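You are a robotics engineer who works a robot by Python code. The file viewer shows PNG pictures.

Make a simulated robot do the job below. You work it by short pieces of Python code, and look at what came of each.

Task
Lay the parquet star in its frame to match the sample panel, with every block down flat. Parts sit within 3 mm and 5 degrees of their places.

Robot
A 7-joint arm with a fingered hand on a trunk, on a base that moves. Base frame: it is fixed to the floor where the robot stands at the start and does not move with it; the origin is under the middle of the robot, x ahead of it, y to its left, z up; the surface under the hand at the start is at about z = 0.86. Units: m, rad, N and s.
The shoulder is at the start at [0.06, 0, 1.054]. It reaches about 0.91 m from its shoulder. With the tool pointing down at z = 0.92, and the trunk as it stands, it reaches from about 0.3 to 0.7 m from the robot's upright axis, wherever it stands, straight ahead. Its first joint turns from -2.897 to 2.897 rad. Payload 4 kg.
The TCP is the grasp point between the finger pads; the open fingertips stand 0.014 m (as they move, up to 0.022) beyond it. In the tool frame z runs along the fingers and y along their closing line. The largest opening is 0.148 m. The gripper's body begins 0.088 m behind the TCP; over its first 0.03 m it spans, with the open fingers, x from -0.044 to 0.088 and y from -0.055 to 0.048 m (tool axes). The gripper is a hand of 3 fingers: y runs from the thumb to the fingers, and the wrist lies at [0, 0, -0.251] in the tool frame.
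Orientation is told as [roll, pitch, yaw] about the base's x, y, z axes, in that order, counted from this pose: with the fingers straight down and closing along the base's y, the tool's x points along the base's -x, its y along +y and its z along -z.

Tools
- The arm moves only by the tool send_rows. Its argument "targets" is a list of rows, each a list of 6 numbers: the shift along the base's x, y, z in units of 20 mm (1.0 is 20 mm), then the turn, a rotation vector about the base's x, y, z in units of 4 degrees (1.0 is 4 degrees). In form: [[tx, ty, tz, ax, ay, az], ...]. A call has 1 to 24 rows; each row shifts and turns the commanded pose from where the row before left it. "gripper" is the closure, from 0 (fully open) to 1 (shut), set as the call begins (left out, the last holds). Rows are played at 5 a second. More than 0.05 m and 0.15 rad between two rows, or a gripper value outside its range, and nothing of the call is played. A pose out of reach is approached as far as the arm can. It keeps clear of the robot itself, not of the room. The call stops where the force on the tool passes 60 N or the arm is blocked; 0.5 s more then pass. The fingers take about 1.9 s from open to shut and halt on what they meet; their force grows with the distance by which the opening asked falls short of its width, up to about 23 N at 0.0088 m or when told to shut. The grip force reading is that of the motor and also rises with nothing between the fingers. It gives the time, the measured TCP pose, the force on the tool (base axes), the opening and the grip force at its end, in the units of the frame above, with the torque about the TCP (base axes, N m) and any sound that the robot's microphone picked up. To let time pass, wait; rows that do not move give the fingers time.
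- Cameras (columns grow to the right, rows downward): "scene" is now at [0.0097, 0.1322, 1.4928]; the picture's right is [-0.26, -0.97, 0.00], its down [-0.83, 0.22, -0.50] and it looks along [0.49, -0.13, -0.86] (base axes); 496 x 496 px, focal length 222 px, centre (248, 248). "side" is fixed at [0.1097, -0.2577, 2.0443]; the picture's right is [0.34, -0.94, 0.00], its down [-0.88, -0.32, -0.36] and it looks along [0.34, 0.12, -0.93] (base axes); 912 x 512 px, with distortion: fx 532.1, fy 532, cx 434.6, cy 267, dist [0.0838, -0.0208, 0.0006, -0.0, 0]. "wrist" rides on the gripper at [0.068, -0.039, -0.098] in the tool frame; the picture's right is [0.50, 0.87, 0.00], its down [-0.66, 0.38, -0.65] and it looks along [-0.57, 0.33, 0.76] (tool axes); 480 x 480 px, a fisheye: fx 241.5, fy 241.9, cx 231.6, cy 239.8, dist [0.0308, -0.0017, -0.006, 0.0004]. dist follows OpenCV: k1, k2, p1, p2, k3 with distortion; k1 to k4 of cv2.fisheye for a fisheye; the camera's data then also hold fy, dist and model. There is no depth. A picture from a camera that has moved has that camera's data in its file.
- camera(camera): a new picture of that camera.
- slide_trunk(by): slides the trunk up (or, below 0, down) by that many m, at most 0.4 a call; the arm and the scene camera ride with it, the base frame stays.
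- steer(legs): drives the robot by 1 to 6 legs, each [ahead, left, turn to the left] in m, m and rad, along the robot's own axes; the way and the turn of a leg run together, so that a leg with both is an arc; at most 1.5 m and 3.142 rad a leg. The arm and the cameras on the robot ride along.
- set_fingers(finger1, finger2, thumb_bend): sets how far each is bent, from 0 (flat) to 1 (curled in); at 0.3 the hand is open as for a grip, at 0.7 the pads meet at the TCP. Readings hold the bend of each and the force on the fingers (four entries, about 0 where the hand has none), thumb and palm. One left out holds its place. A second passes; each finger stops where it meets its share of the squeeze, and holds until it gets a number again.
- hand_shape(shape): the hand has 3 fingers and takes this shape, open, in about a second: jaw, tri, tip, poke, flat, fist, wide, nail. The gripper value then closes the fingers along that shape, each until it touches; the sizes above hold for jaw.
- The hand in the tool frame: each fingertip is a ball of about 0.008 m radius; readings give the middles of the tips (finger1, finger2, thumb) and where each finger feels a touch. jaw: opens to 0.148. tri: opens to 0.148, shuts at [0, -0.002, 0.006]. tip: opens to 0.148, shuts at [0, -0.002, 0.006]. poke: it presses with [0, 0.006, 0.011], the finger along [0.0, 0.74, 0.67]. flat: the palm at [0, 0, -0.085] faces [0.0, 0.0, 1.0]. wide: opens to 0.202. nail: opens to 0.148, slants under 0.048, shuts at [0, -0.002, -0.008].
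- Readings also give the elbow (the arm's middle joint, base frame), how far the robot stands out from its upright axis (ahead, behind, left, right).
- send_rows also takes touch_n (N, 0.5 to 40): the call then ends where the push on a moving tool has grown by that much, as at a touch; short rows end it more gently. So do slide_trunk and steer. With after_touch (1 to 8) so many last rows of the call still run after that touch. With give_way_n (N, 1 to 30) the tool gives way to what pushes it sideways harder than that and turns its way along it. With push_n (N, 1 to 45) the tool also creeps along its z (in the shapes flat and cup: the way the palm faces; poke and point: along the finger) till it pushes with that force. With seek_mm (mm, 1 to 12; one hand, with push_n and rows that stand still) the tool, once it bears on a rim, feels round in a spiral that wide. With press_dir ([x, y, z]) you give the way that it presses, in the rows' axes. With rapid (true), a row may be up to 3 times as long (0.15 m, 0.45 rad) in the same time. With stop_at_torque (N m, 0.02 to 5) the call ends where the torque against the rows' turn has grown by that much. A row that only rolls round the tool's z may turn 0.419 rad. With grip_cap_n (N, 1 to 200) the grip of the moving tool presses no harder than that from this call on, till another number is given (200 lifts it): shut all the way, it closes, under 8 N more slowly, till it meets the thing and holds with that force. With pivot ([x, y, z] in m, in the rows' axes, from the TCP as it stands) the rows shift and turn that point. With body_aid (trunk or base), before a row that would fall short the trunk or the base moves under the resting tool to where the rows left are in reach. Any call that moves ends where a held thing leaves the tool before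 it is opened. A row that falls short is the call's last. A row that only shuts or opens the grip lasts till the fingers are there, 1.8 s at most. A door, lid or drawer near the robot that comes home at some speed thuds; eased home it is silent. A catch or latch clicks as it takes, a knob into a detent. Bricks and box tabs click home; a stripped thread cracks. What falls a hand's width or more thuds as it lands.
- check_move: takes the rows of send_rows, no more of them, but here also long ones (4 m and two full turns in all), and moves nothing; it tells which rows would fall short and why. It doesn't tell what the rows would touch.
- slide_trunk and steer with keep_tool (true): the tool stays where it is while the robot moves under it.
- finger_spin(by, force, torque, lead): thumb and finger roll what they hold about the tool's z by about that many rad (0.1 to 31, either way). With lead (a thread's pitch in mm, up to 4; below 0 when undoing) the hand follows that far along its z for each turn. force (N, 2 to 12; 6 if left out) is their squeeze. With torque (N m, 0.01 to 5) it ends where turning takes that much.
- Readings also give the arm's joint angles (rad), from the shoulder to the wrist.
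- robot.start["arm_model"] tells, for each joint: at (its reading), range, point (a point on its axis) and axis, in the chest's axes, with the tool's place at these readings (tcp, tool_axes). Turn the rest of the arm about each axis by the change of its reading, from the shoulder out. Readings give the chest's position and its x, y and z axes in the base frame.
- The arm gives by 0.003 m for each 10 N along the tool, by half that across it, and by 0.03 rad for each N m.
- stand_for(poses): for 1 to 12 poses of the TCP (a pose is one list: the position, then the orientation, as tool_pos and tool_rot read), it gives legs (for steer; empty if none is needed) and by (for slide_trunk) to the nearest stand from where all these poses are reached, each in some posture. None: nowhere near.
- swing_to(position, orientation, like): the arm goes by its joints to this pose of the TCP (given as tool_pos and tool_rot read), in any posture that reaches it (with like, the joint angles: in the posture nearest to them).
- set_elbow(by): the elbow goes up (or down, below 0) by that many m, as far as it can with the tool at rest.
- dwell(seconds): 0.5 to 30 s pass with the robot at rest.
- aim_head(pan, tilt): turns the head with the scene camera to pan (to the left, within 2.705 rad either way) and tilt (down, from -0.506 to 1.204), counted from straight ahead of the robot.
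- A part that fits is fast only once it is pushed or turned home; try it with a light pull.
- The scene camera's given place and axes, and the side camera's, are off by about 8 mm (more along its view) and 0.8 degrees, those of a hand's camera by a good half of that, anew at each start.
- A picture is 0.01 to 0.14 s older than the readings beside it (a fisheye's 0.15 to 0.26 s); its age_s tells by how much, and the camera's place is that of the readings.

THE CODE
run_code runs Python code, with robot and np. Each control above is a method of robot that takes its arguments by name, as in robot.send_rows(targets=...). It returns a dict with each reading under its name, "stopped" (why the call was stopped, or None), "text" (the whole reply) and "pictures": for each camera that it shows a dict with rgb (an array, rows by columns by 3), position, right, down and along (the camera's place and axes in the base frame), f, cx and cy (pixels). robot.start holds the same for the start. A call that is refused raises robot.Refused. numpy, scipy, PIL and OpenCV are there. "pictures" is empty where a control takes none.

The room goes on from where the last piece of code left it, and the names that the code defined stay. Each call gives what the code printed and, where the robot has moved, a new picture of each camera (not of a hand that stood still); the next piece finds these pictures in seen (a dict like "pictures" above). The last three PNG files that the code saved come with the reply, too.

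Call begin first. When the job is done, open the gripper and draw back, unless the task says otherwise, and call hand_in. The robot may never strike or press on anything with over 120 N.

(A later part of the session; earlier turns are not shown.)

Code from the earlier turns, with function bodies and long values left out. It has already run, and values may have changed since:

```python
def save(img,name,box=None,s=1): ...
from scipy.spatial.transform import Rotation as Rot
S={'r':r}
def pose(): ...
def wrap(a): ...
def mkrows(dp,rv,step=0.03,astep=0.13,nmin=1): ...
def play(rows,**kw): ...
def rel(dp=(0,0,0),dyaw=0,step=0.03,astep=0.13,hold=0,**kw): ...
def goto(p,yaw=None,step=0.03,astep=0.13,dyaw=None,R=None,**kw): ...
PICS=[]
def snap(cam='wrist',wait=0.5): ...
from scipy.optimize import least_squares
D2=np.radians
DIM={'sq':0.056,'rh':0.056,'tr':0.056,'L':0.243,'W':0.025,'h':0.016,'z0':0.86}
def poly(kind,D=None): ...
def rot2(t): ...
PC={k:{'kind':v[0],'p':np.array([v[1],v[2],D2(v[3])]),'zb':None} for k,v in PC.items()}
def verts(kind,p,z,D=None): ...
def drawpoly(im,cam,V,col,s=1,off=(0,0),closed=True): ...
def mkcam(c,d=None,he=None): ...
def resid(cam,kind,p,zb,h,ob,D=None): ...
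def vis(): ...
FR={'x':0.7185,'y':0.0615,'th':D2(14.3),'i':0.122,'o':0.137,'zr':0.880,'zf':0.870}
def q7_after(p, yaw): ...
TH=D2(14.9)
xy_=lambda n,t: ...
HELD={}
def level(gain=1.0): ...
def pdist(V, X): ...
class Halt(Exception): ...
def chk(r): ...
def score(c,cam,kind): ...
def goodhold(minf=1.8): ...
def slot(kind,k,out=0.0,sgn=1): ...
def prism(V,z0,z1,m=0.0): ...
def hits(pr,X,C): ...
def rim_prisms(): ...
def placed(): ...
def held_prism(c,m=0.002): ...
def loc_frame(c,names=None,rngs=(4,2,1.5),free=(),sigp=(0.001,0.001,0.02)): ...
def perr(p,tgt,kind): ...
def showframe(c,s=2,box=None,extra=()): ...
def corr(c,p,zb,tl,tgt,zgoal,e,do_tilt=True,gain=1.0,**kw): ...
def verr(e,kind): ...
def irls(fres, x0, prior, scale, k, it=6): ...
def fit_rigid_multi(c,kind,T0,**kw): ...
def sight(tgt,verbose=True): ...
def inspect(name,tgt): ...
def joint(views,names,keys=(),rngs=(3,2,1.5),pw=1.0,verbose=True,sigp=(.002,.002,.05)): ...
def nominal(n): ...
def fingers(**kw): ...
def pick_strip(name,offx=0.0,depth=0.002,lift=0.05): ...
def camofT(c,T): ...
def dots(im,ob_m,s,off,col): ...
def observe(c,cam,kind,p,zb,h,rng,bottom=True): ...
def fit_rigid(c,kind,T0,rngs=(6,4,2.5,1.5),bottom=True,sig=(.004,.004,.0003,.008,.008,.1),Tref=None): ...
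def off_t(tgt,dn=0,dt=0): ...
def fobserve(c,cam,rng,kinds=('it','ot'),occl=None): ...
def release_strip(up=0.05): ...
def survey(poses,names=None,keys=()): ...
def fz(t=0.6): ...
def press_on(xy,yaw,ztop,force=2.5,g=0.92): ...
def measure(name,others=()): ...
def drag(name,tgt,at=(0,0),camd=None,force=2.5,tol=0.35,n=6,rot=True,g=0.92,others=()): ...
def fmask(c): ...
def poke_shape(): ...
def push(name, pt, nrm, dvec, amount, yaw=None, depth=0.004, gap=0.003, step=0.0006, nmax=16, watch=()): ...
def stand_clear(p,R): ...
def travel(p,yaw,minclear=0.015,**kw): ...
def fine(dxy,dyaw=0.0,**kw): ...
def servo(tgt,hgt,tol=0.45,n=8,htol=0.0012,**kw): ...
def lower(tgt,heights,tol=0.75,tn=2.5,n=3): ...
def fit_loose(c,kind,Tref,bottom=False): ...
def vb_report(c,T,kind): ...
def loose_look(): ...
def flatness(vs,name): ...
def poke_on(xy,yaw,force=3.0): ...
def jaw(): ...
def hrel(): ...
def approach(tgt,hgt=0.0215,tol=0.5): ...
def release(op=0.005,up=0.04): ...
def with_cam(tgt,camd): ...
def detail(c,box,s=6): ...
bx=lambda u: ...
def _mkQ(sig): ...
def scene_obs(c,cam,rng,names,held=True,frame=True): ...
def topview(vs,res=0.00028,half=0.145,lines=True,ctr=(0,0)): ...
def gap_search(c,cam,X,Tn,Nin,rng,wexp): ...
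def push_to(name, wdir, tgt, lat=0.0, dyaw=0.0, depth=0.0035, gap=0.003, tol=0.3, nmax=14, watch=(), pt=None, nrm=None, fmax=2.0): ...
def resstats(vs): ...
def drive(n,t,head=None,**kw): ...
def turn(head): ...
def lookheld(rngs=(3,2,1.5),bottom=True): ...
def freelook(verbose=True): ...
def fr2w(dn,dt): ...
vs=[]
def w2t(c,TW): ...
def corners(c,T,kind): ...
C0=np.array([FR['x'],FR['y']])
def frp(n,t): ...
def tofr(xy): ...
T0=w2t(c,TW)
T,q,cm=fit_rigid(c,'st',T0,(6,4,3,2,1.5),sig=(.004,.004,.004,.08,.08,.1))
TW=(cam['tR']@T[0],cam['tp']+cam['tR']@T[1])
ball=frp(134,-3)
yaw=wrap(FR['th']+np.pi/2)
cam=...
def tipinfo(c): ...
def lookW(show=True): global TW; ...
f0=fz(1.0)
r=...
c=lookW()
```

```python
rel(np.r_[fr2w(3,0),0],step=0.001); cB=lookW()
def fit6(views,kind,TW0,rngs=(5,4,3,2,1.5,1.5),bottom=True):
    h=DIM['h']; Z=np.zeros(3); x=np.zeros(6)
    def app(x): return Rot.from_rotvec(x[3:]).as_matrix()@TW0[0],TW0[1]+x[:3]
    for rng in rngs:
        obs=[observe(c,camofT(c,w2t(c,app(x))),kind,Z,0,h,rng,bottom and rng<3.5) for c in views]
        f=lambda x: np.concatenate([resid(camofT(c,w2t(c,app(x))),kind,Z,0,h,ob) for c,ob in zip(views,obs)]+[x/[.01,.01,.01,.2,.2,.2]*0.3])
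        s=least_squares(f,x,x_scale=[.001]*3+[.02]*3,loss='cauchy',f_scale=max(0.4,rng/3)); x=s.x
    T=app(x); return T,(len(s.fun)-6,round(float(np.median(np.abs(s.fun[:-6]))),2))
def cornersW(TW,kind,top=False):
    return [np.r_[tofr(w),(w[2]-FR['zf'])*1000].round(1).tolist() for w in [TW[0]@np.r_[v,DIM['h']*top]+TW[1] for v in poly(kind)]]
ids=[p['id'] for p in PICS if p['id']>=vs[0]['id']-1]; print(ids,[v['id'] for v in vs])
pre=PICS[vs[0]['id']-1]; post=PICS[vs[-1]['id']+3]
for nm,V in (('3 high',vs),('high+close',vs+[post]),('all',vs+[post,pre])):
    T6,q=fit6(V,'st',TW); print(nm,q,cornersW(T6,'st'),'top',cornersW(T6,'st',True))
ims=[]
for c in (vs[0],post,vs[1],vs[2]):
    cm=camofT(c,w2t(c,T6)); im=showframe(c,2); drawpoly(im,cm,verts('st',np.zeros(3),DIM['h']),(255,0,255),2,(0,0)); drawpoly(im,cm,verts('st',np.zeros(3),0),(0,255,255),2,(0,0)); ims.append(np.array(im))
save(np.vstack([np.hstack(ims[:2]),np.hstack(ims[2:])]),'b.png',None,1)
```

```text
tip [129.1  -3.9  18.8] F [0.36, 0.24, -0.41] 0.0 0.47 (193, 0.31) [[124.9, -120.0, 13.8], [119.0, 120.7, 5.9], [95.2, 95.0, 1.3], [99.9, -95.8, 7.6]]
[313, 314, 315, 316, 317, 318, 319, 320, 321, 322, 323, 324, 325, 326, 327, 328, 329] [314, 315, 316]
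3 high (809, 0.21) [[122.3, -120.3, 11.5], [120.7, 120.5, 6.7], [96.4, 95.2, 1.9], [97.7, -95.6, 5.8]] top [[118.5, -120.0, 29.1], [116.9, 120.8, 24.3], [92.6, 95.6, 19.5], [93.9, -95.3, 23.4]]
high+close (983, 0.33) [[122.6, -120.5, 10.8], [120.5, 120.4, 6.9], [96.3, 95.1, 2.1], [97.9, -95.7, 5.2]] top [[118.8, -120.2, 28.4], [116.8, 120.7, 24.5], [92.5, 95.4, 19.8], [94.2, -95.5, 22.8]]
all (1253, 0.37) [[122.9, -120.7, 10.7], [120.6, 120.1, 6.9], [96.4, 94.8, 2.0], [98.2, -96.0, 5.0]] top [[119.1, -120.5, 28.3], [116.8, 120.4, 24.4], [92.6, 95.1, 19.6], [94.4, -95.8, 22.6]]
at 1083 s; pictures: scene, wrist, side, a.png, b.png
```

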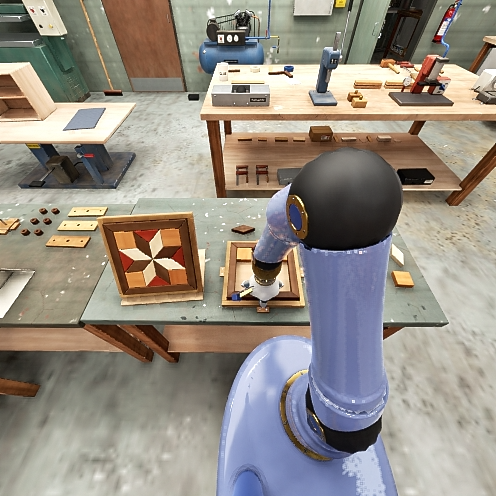

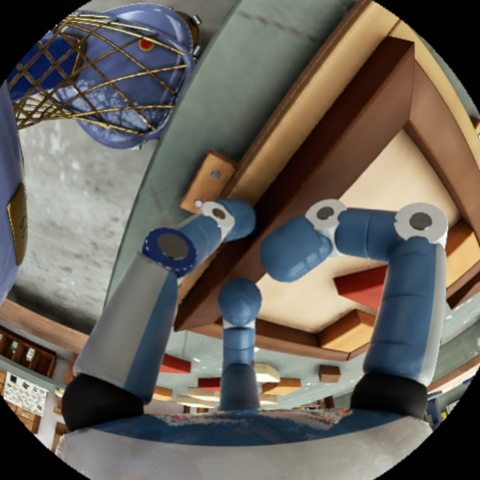

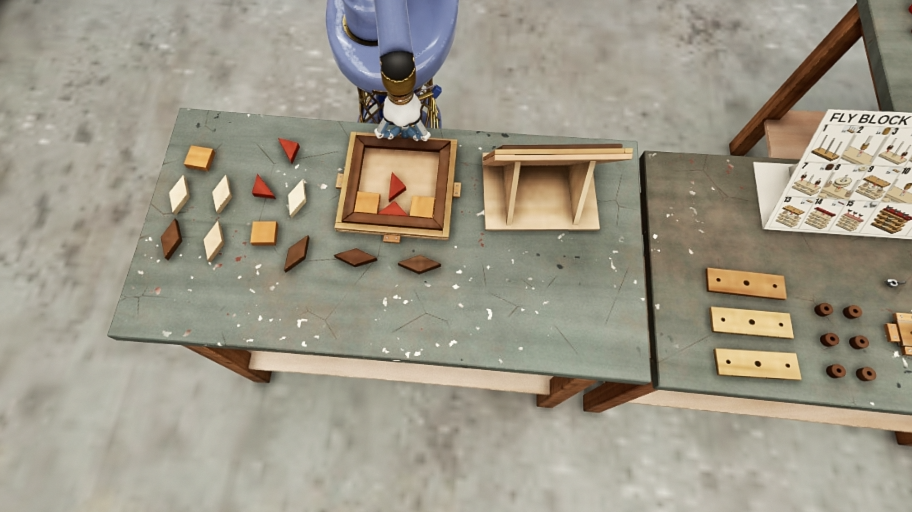

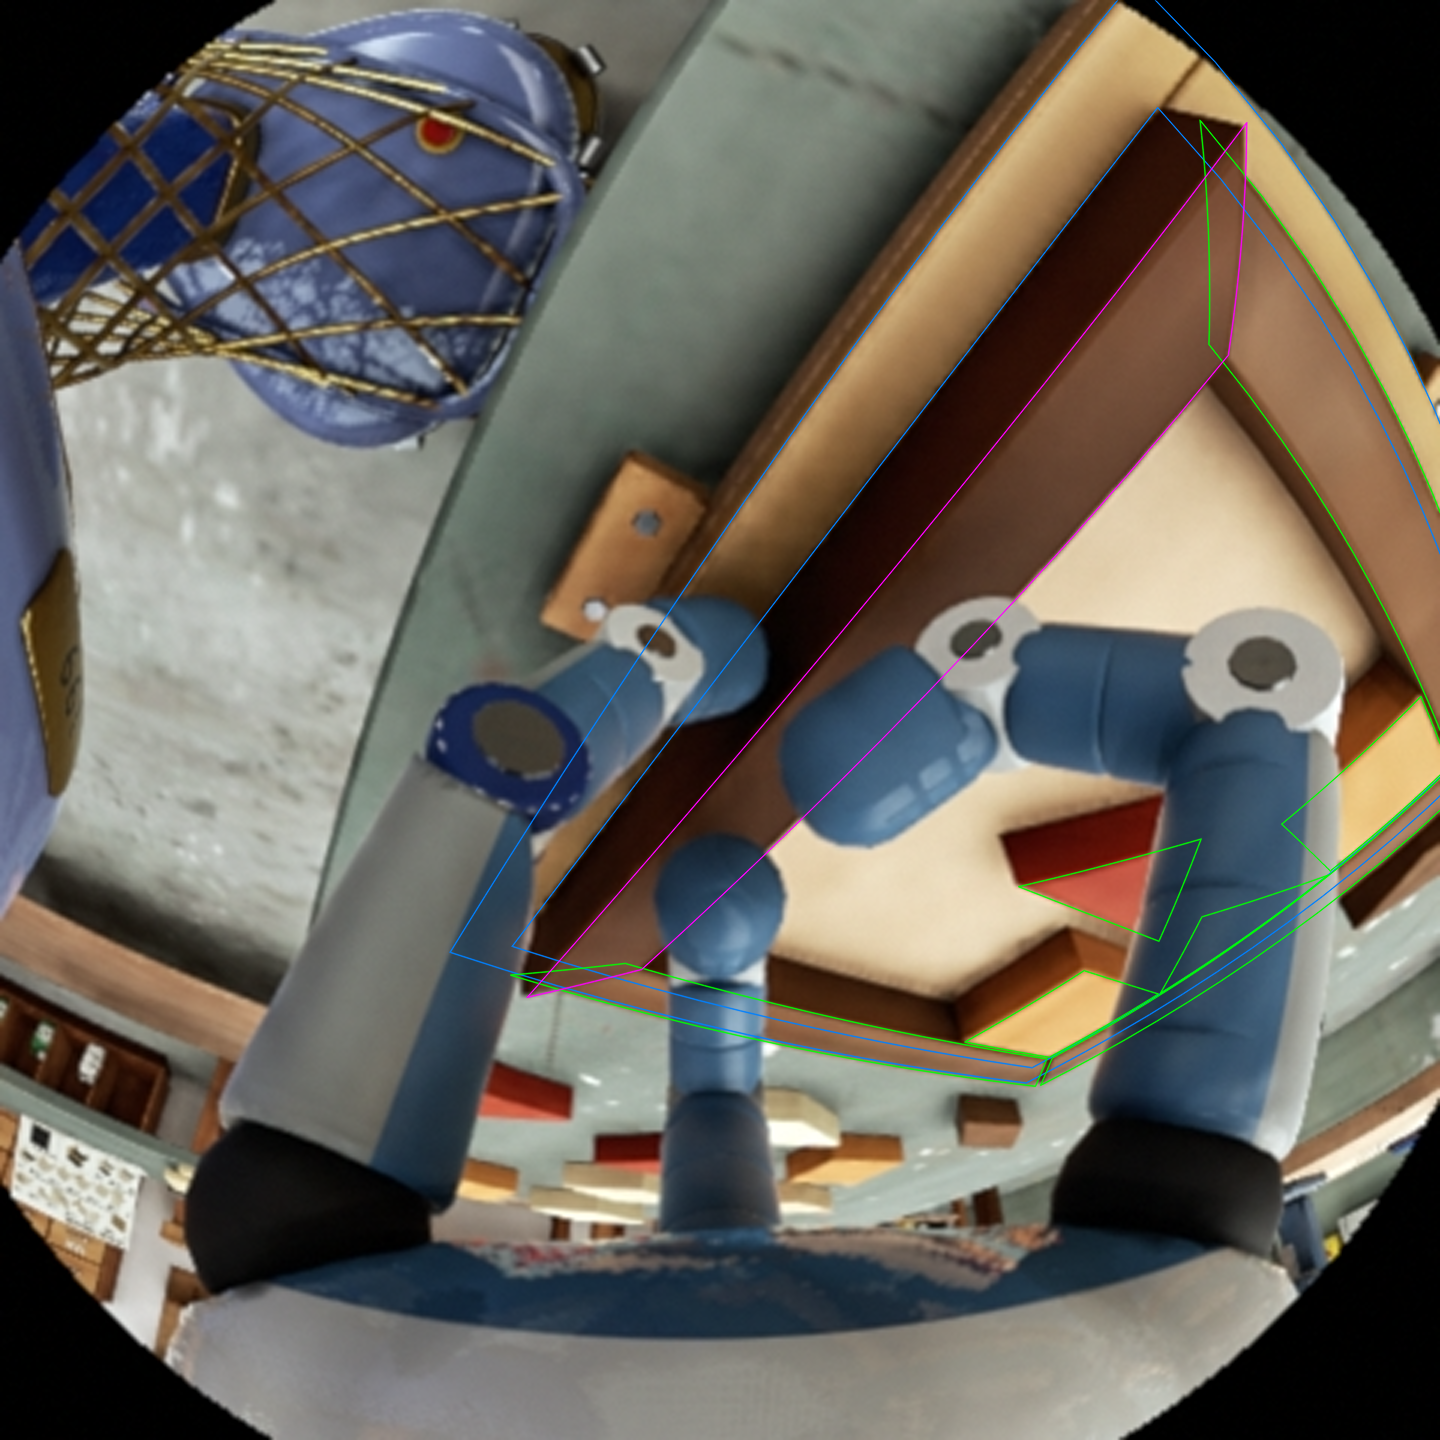

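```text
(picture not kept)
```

```python
TW=T6
chk(rel([0,0,0.026],step=0.008))
ball=frp(114.5,-35)
c=snap(); loc_frame(c); cam=mkcam(c); tip=cam['tR']@np.r_[c['tips'][2][:2],0]
chk(rel(np.r_[ball-cam['tp'][:2]-tip[:2],0],step=0.01)); f0=fz(1.0)
r=play(mkrows([0,0,-0.010],[0,0,0],0.001),touch_n=1.5); print(r['stopped'])
for i in range(9):
    f=fz()-f0; c=snap(wait=0); loc_frame(c)
    print(i,tipinfo(c),(rot2(-FR['th'])@f[:2]).round(1),f[2].round(1),S['r']['finger forces'][4])
    if np.linalg.norm(f)>5 or tipinfo(c)[2]<27.5: break
    rel([0,0,-0.001])
c=lookW()
```

```text
STOPPED: stopped in row 10: the force on the tool changed by as much as was asked; the commanded pose now lies on the row's line, as far along as the tool got
stopped in row 10: the force on the tool changed by as much as was asked; the commanded pose now lies on the row's line, as far along as the tool got
0 [115.1 -36.4  35.2] [-0.6 -0.1] 0.4 0.3
1 [112.7 -35.8  35.3] [0.5 0. ] 2.5 2.5
2 [112.5 -35.8  35.3] [-0.1  0.1] 3.9 4.1
3 [112.2 -35.8  35.3] [-0.2  0.4] 5.8 5.7
tip [113.5 -36.4  35.5] F [-0.49, 0.58, 4.95] 7.1 0.51 (156, 0.16) [[123.4, -121.2, 12.5], [120.8, 119.6, 6.3], [96.6, 94.2, 2.0], [98.6, -96.6, 6.9]]
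at 1094 s; pictures: scene, wrist, side, a.png
```

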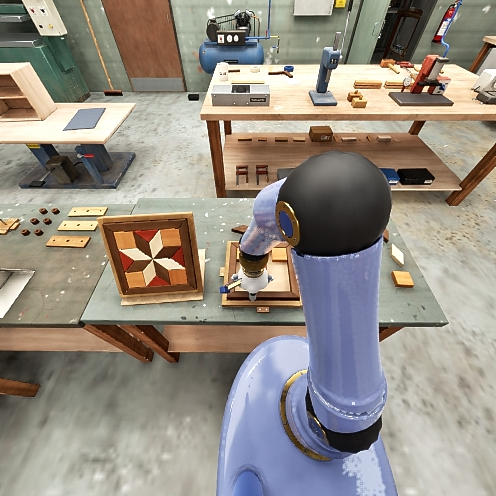

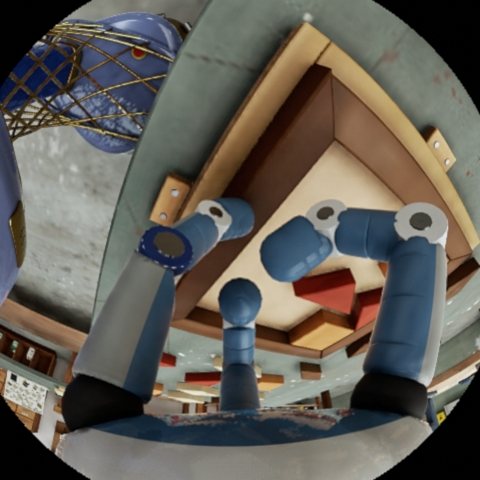

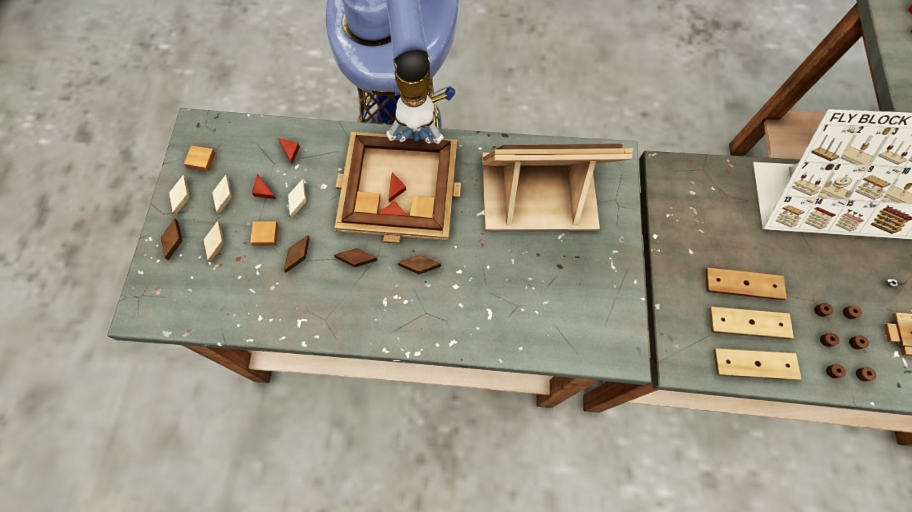

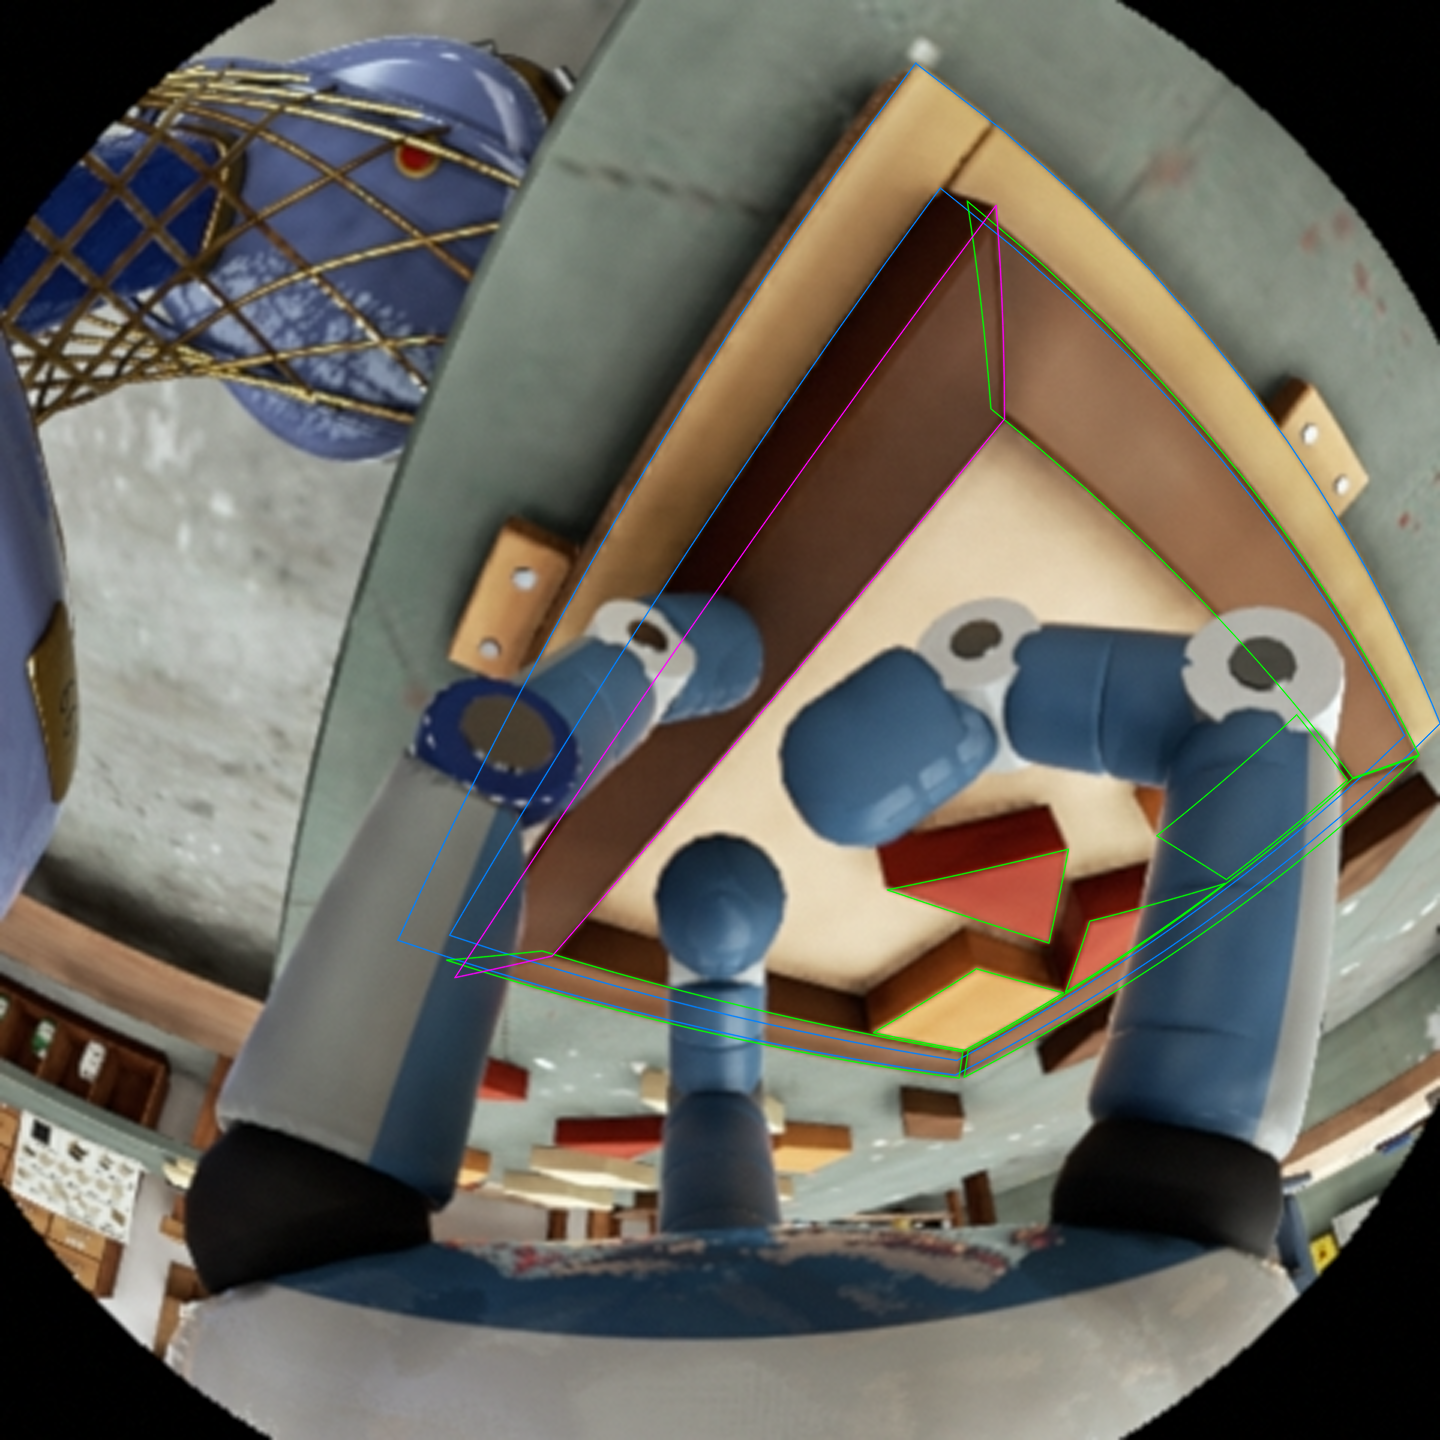

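```python
rel([0,0,0.0008])
for i in range(9):
    rel(np.r_[fr2w(-0.25,1.0),0])
    f=fz()-f0; c=snap(wait=0); loc_frame(c)
    print(i,tipinfo(c),(rot2(-FR['th'])@f[:2]).round(1),f[2].round(1),S['r']['finger forces'][4])
    if np.linalg.norm(f)>9 or f[2]<1.0: break
c=lookW()
```

```text
0 [114.  -36.   33.5] [-0.5 -0.3] 0.5 0.1
tip [114.  -36.   33.6] F [-0.08, 0.08, 0.03] 0.0 0.53 (158, 0.13) [[120.0, -120.5, 0.7], [120.2, 120.3, -2.4], [95.2, 95.4, -1.7], [95.1, -95.5, 0.8]]
at 1096 s; pictures: scene, wrist, side, a.png
```

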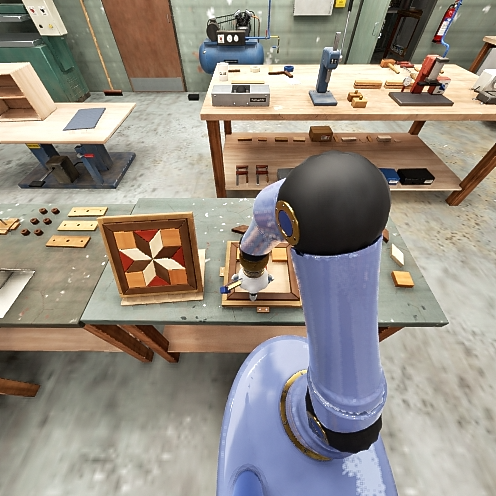

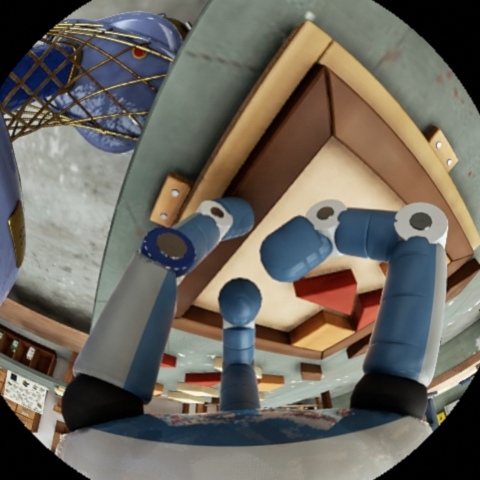

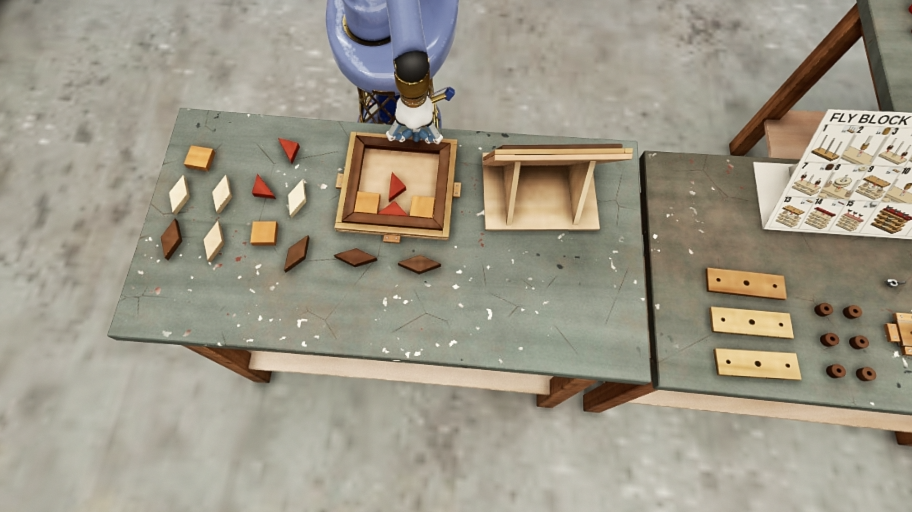

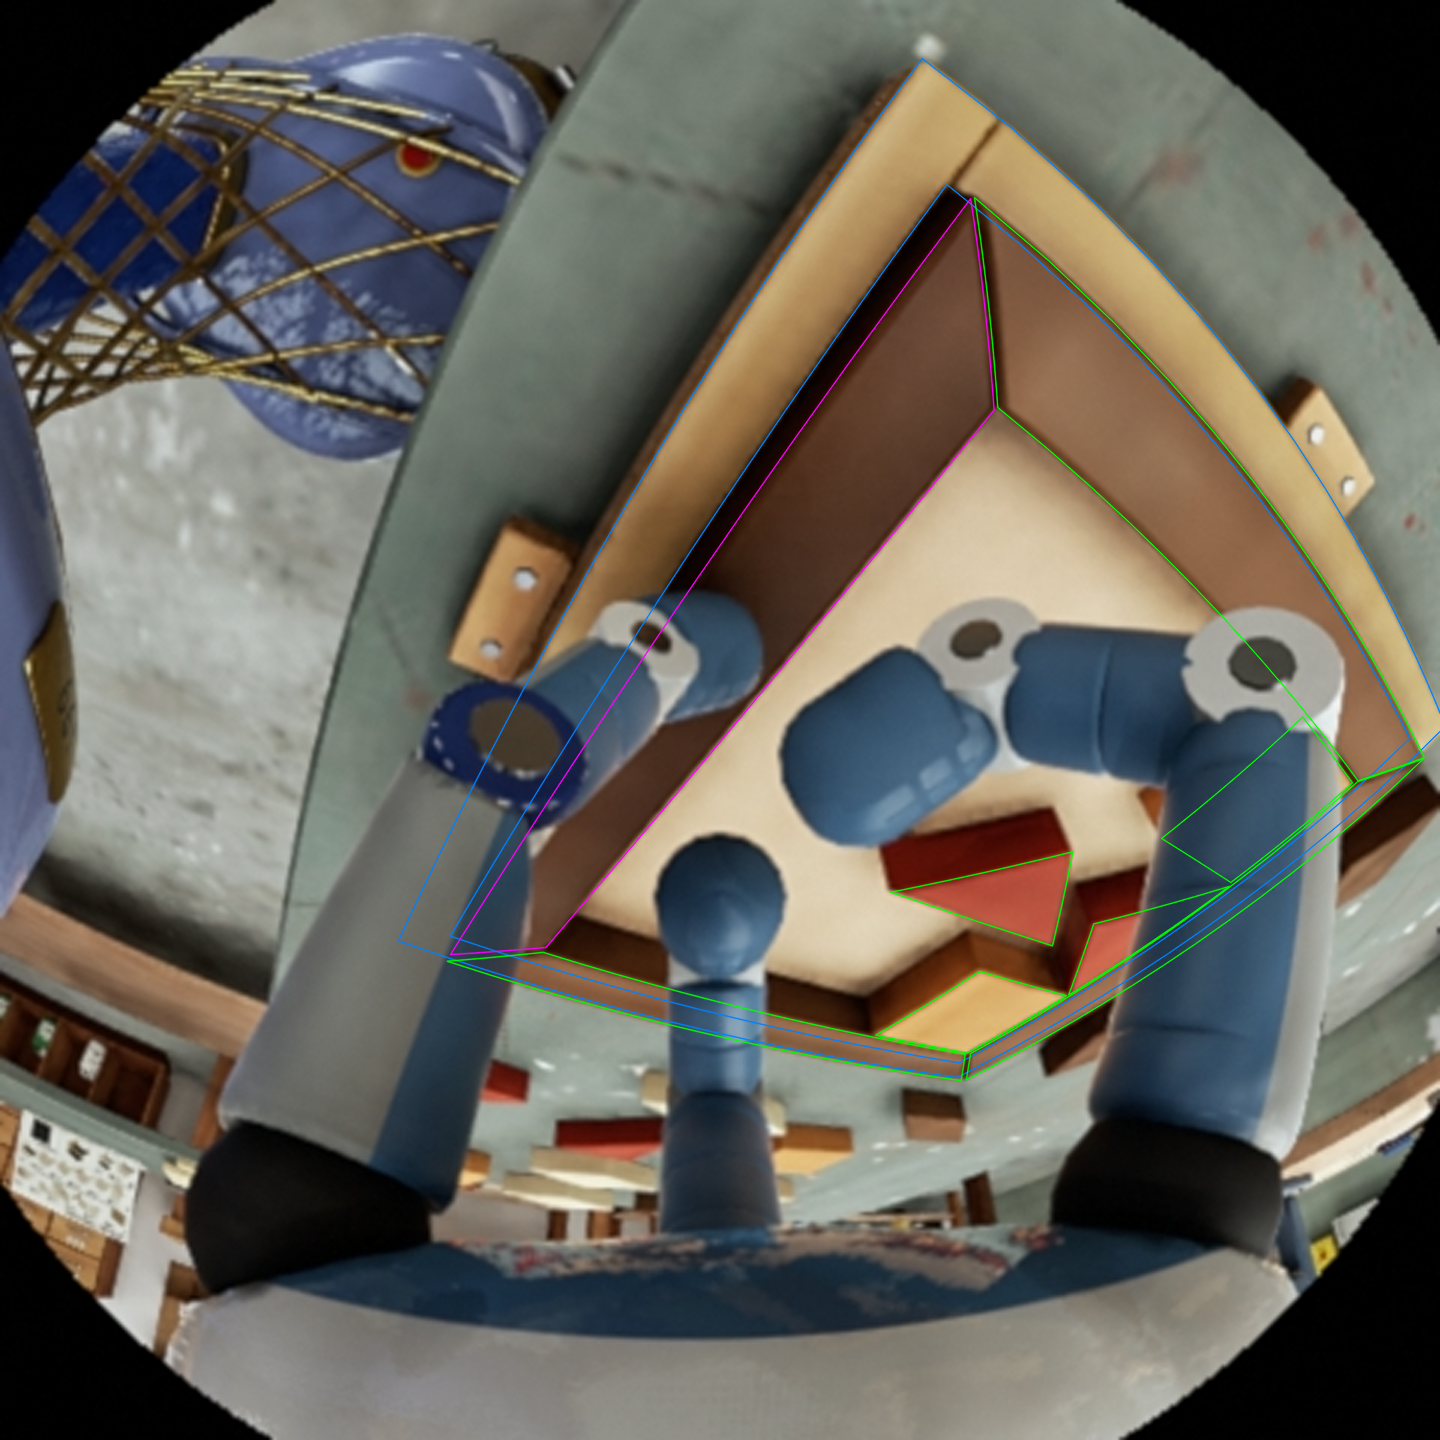

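```python
PC['S4']['p']=off_t(slot('st',0),dn=-0.9); PC['S4']['zb']=FR['zf']
chk(rel([0,0,0.035],step=0.01)); jaw()
SV=[(0.74,-0.11,0.95,-60),(0.75,-0.13,0.945,0),(0.74,-0.13,0.945,60),(0.71,-0.13,0.95,120),(0.70,-0.12,0.95,185)]
for n,t,z,cd in SV:
    yaw=wrap(D2(cd)+TH-np.arctan2(-0.041,-0.0623)); print(cd,np.round(q7_after(xy_(n,t),yaw),2))
vs=survey([(0.75,-0.12,0.95,-60),(0.76,-0.13,0.945,0),(0.75,-0.13,0.945,60)])
save(showframe(vs[1],3),'a.png',None,1)
```

```text
-60 [-0.06  0.19]
0 [ 0.99 -0.8 ]
60 [ 2.04 -1.86]
120 [ 3.08 -2.92]
185 [-2.07  2.2 ]
  med 0.191 1684 SQa[ 0.6 -0.5  0.1] SQd[ 1.   0.4 -0.5] T3[-0.8  0.8  0.3] T4[-15.  -78.3   0.8] S1[-0.7 -0.5  0. ] S2[-0.6 -0.  -0. ] S3[-2.1 -0.1  0.1] S4[-0.3 -0.6 -0.3]
at 1105 s; pictures: scene, wrist, side, a.png
```

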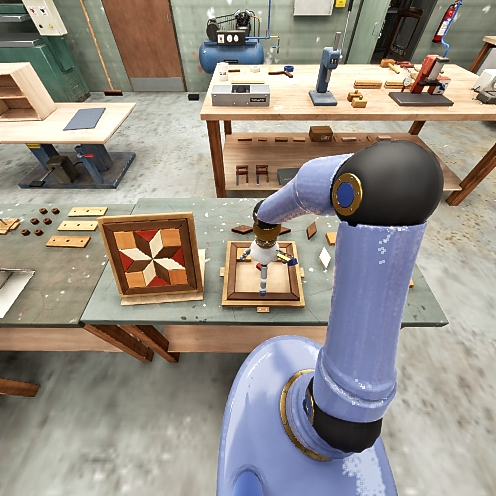

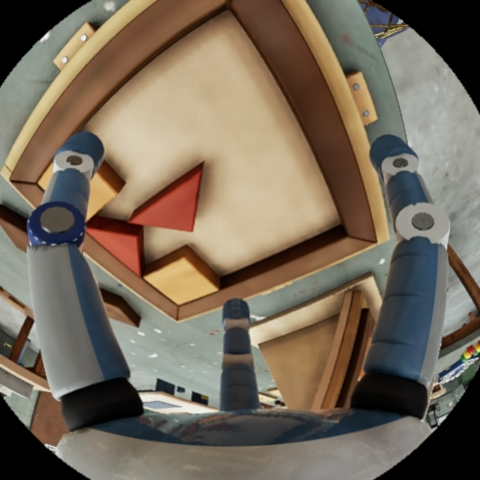

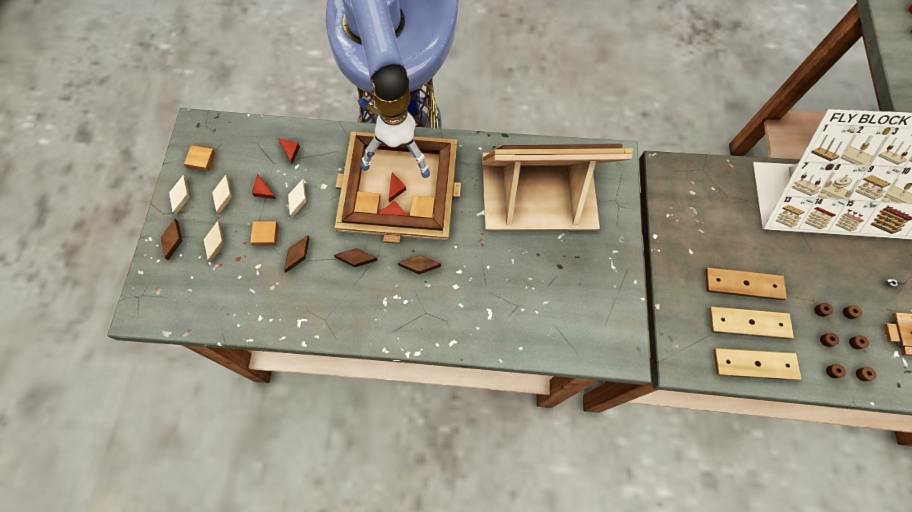

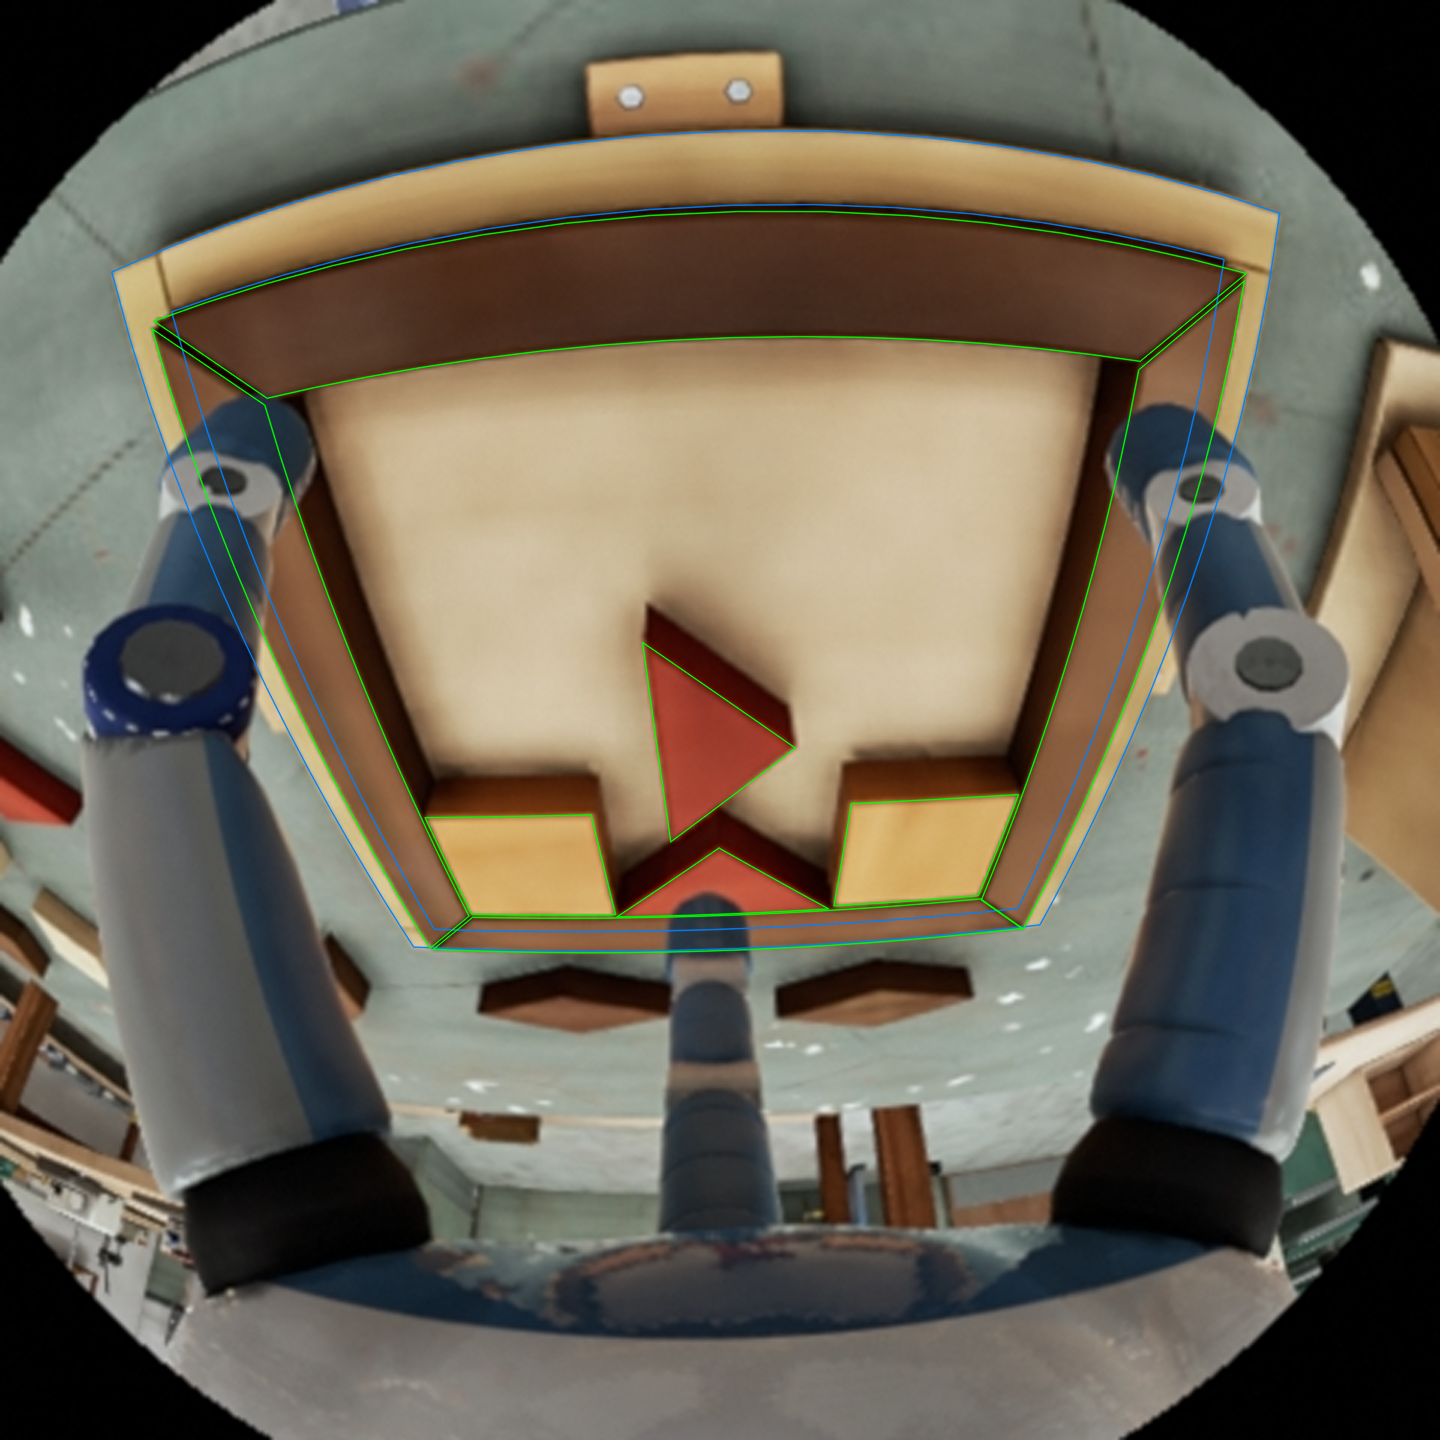

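```python
def shove(name,wdir,at,maxmm=2.0,fmax=1.4,depth=0.0035,gap=3.0,dyaw=0.0,verbose=True):
    # 'at' = frame point (mm) on the line of push; pushes along wdir until the force rises or maxmm of travel past contact
    pc=PC[name]; kind=pc['kind']; dvec=rot2(FR['th'])@(np.array(wdir,float)/np.linalg.norm(wdir))
    V=verts(kind,pc['p'],0)[:,:2]; ctr=frp(*at)
    ss=np.arange(0,0.15,0.0001); pts=ctr-ss[:,None]*dvec; ball=pts[np.argmax(pdist(V,pts)>0.008)]-dvec*gap/1000
    yaw=wrap(np.arctan2(dvec[1],dvec[0])-np.pi/2+dyaw)
    cl=min([pdist(verts(PC[m]['kind'],PC[m]['p'],0),np.array([ball,ball-rot2(dyaw)@dvec*0.006])).min() for m in placed() if m!=name]+[1])
    if cl<0.0095: raise Halt('no room for the tip %.4f'%cl)
    if pose()[0][2]<0.925: chk(goto(np.r_[pose()[0][:2],0.93]))
    poke_shape(); chk(travel(np.r_[ball,0.93],yaw)); level(); zt=FR['zf']+DIM['h']
    for z in(zt+0.021,zt-depth+0.0075):
        c=snap(); loc_frame(c); cam=mkcam(c); tip=cam['tR']@np.r_[c['tips'][2][:2],0]
        chk(rel(np.r_[ball-cam['tp'][:2]-tip[:2],z-cam['tp'][2]],step=0.004,touch_n=3))
    log=[]
    for i in range(int(np.ceil((gap+maxmm+2.5)/0.8))):
        rel(np.r_[dvec*0.0008,0],hold=2); ff=S['r']['finger forces'][4]; log.append(ff)
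        if ff>fmax: break
    c=snap(wait=0); loc_frame(c); went=(mkcam(c)['tp'][:2]+(mkcam(c)['tR']@c['tips'][2])[:2]-ball)@dvec*1000-gap
    rel(np.r_[-dvec*0.003,0.0],step=0.002); rel([0,0,0.035],step=0.01)
    c,q=measure(name)
    if verbose: print('  shove',name,wdir,log,'past contact %.1f'%went,'now',perr(pc['p'],nominal(name),kind).round(2),q)
shove('S2',(0,1),(20,108))
shove('S4',(1,0),(108,0))
shove('S3',(0,-1),(20,-108))
```

```text
shove S2 (0, 1) [0.0, 0.1, 0.0, 0.0, 0.1, 0.5, 1.5] past contact 0.7 now [-0.48  0.27 -0.08] (42, 250, 0.21)
  shove S4 (1, 0) [0.0, 0.0, 0.1, 0.2, 0.6, 0.9, 1.5] past contact 1.1 now [-0.01 -1.27 -0.15] (50, 264, 0.2)
  shove S3 (0, -1) [0.1, 0.0, 0.0, 0.0, 0.3, 0.8, 1.3, 2.7] past contact 1.9 now [-2.15 -0.02 -0.23] (34, 292, 0.21)
at 1167 s; pictures: scene, wrist, side
```

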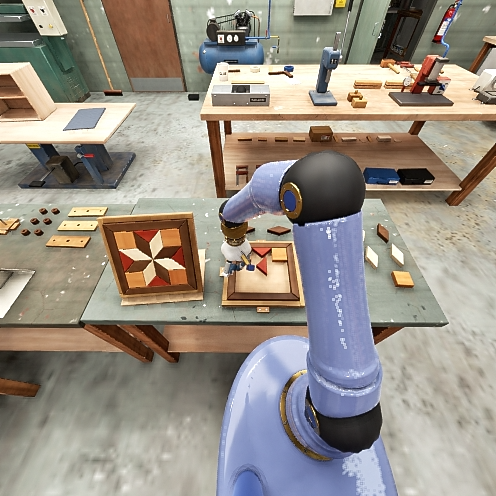

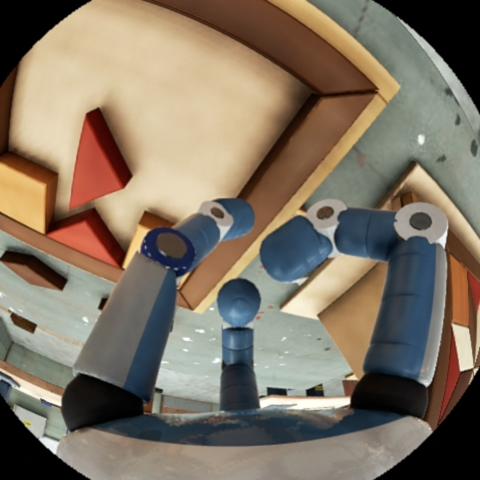

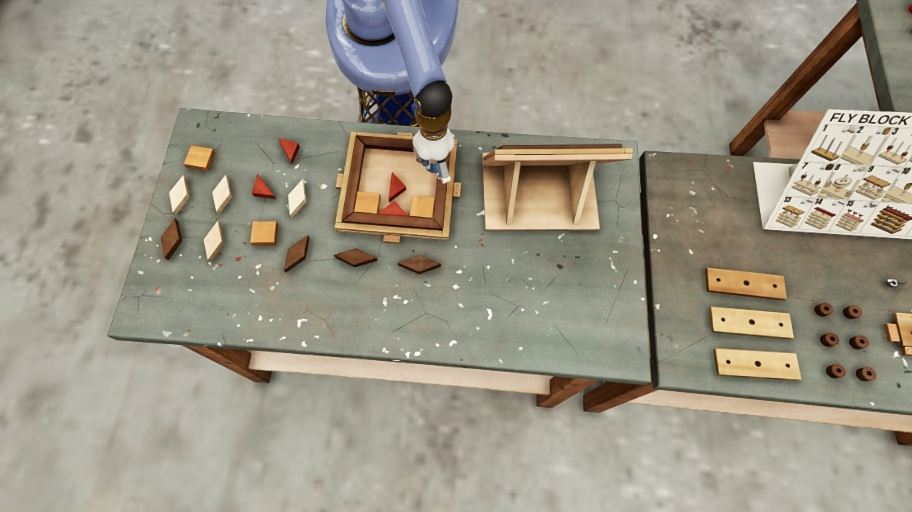

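```python
jaw()
def order_cams(cds,n=0.71,t=-0.128):
    out=[]
    for cd in cds:
        yaw=wrap(D2(cd)+TH-np.arctan2(-0.041,-0.0623)); q=q7_after(xy_(n,t),yaw)[1]; out.append((q,cd))
    out=[o for o in out if abs(o[0])<2.8]; out.sort()
    if S['r']['joint angles'][6]>0: out=out[::-1]
    return [o[1] for o in out]
def fullsurvey(cds=(-135,-90,-45,0,45,90,180),z=0.95,r=0.015,names=None):
    ps=[]
    for cd in order_cams(cds):
        n=0.709+r*np.cos(D2(cd)); t=-0.128+r*np.sin(D2(cd)); ps.append((n,max(t,-0.135),z,cd))
    return survey(ps,names)
vs=fullsurvey()
for n in placed(): print(n,flatness(vs,n))
save(topview(vs),'top.png',None,1)
```

```text
med 0.22 4093 SQa[ 0.3 -0.7 -0.7] SQd[ 0.9  0.4 -0.4] T3[-0.7  0.8  0.1] T4[-15.  -78.4   0.7] S1[-0.4 -1.   0.1] S2[-0.7  0.2 -0. ] S3[-0.8 -0.2  0.2] S4[ 0.3 -0.7  0.1]
SQa (array([-0.1, -0.3,  0.3,  0.5]), 441)
SQd (array([-0.1,  0.6, -0. , -0.7]), 452)
T3 (array([0.1, 0.5, 0.5]), 382)
T4 (array([0.5, 0.1, 0.1]), 427)
S1 (array([-0.7, -0.4,  0.4,  0.1]), 451)
S2 (array([-0.4, -0.3, -0.3, -0.4]), 448)
S3 (array([-0.6,  0.1, -0. , -0.6]), 407)
S4 (array([-0.2, -0. , -0.5, -0.6]), 415)
at 1184 s; pictures: scene, wrist, side, top.png
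```

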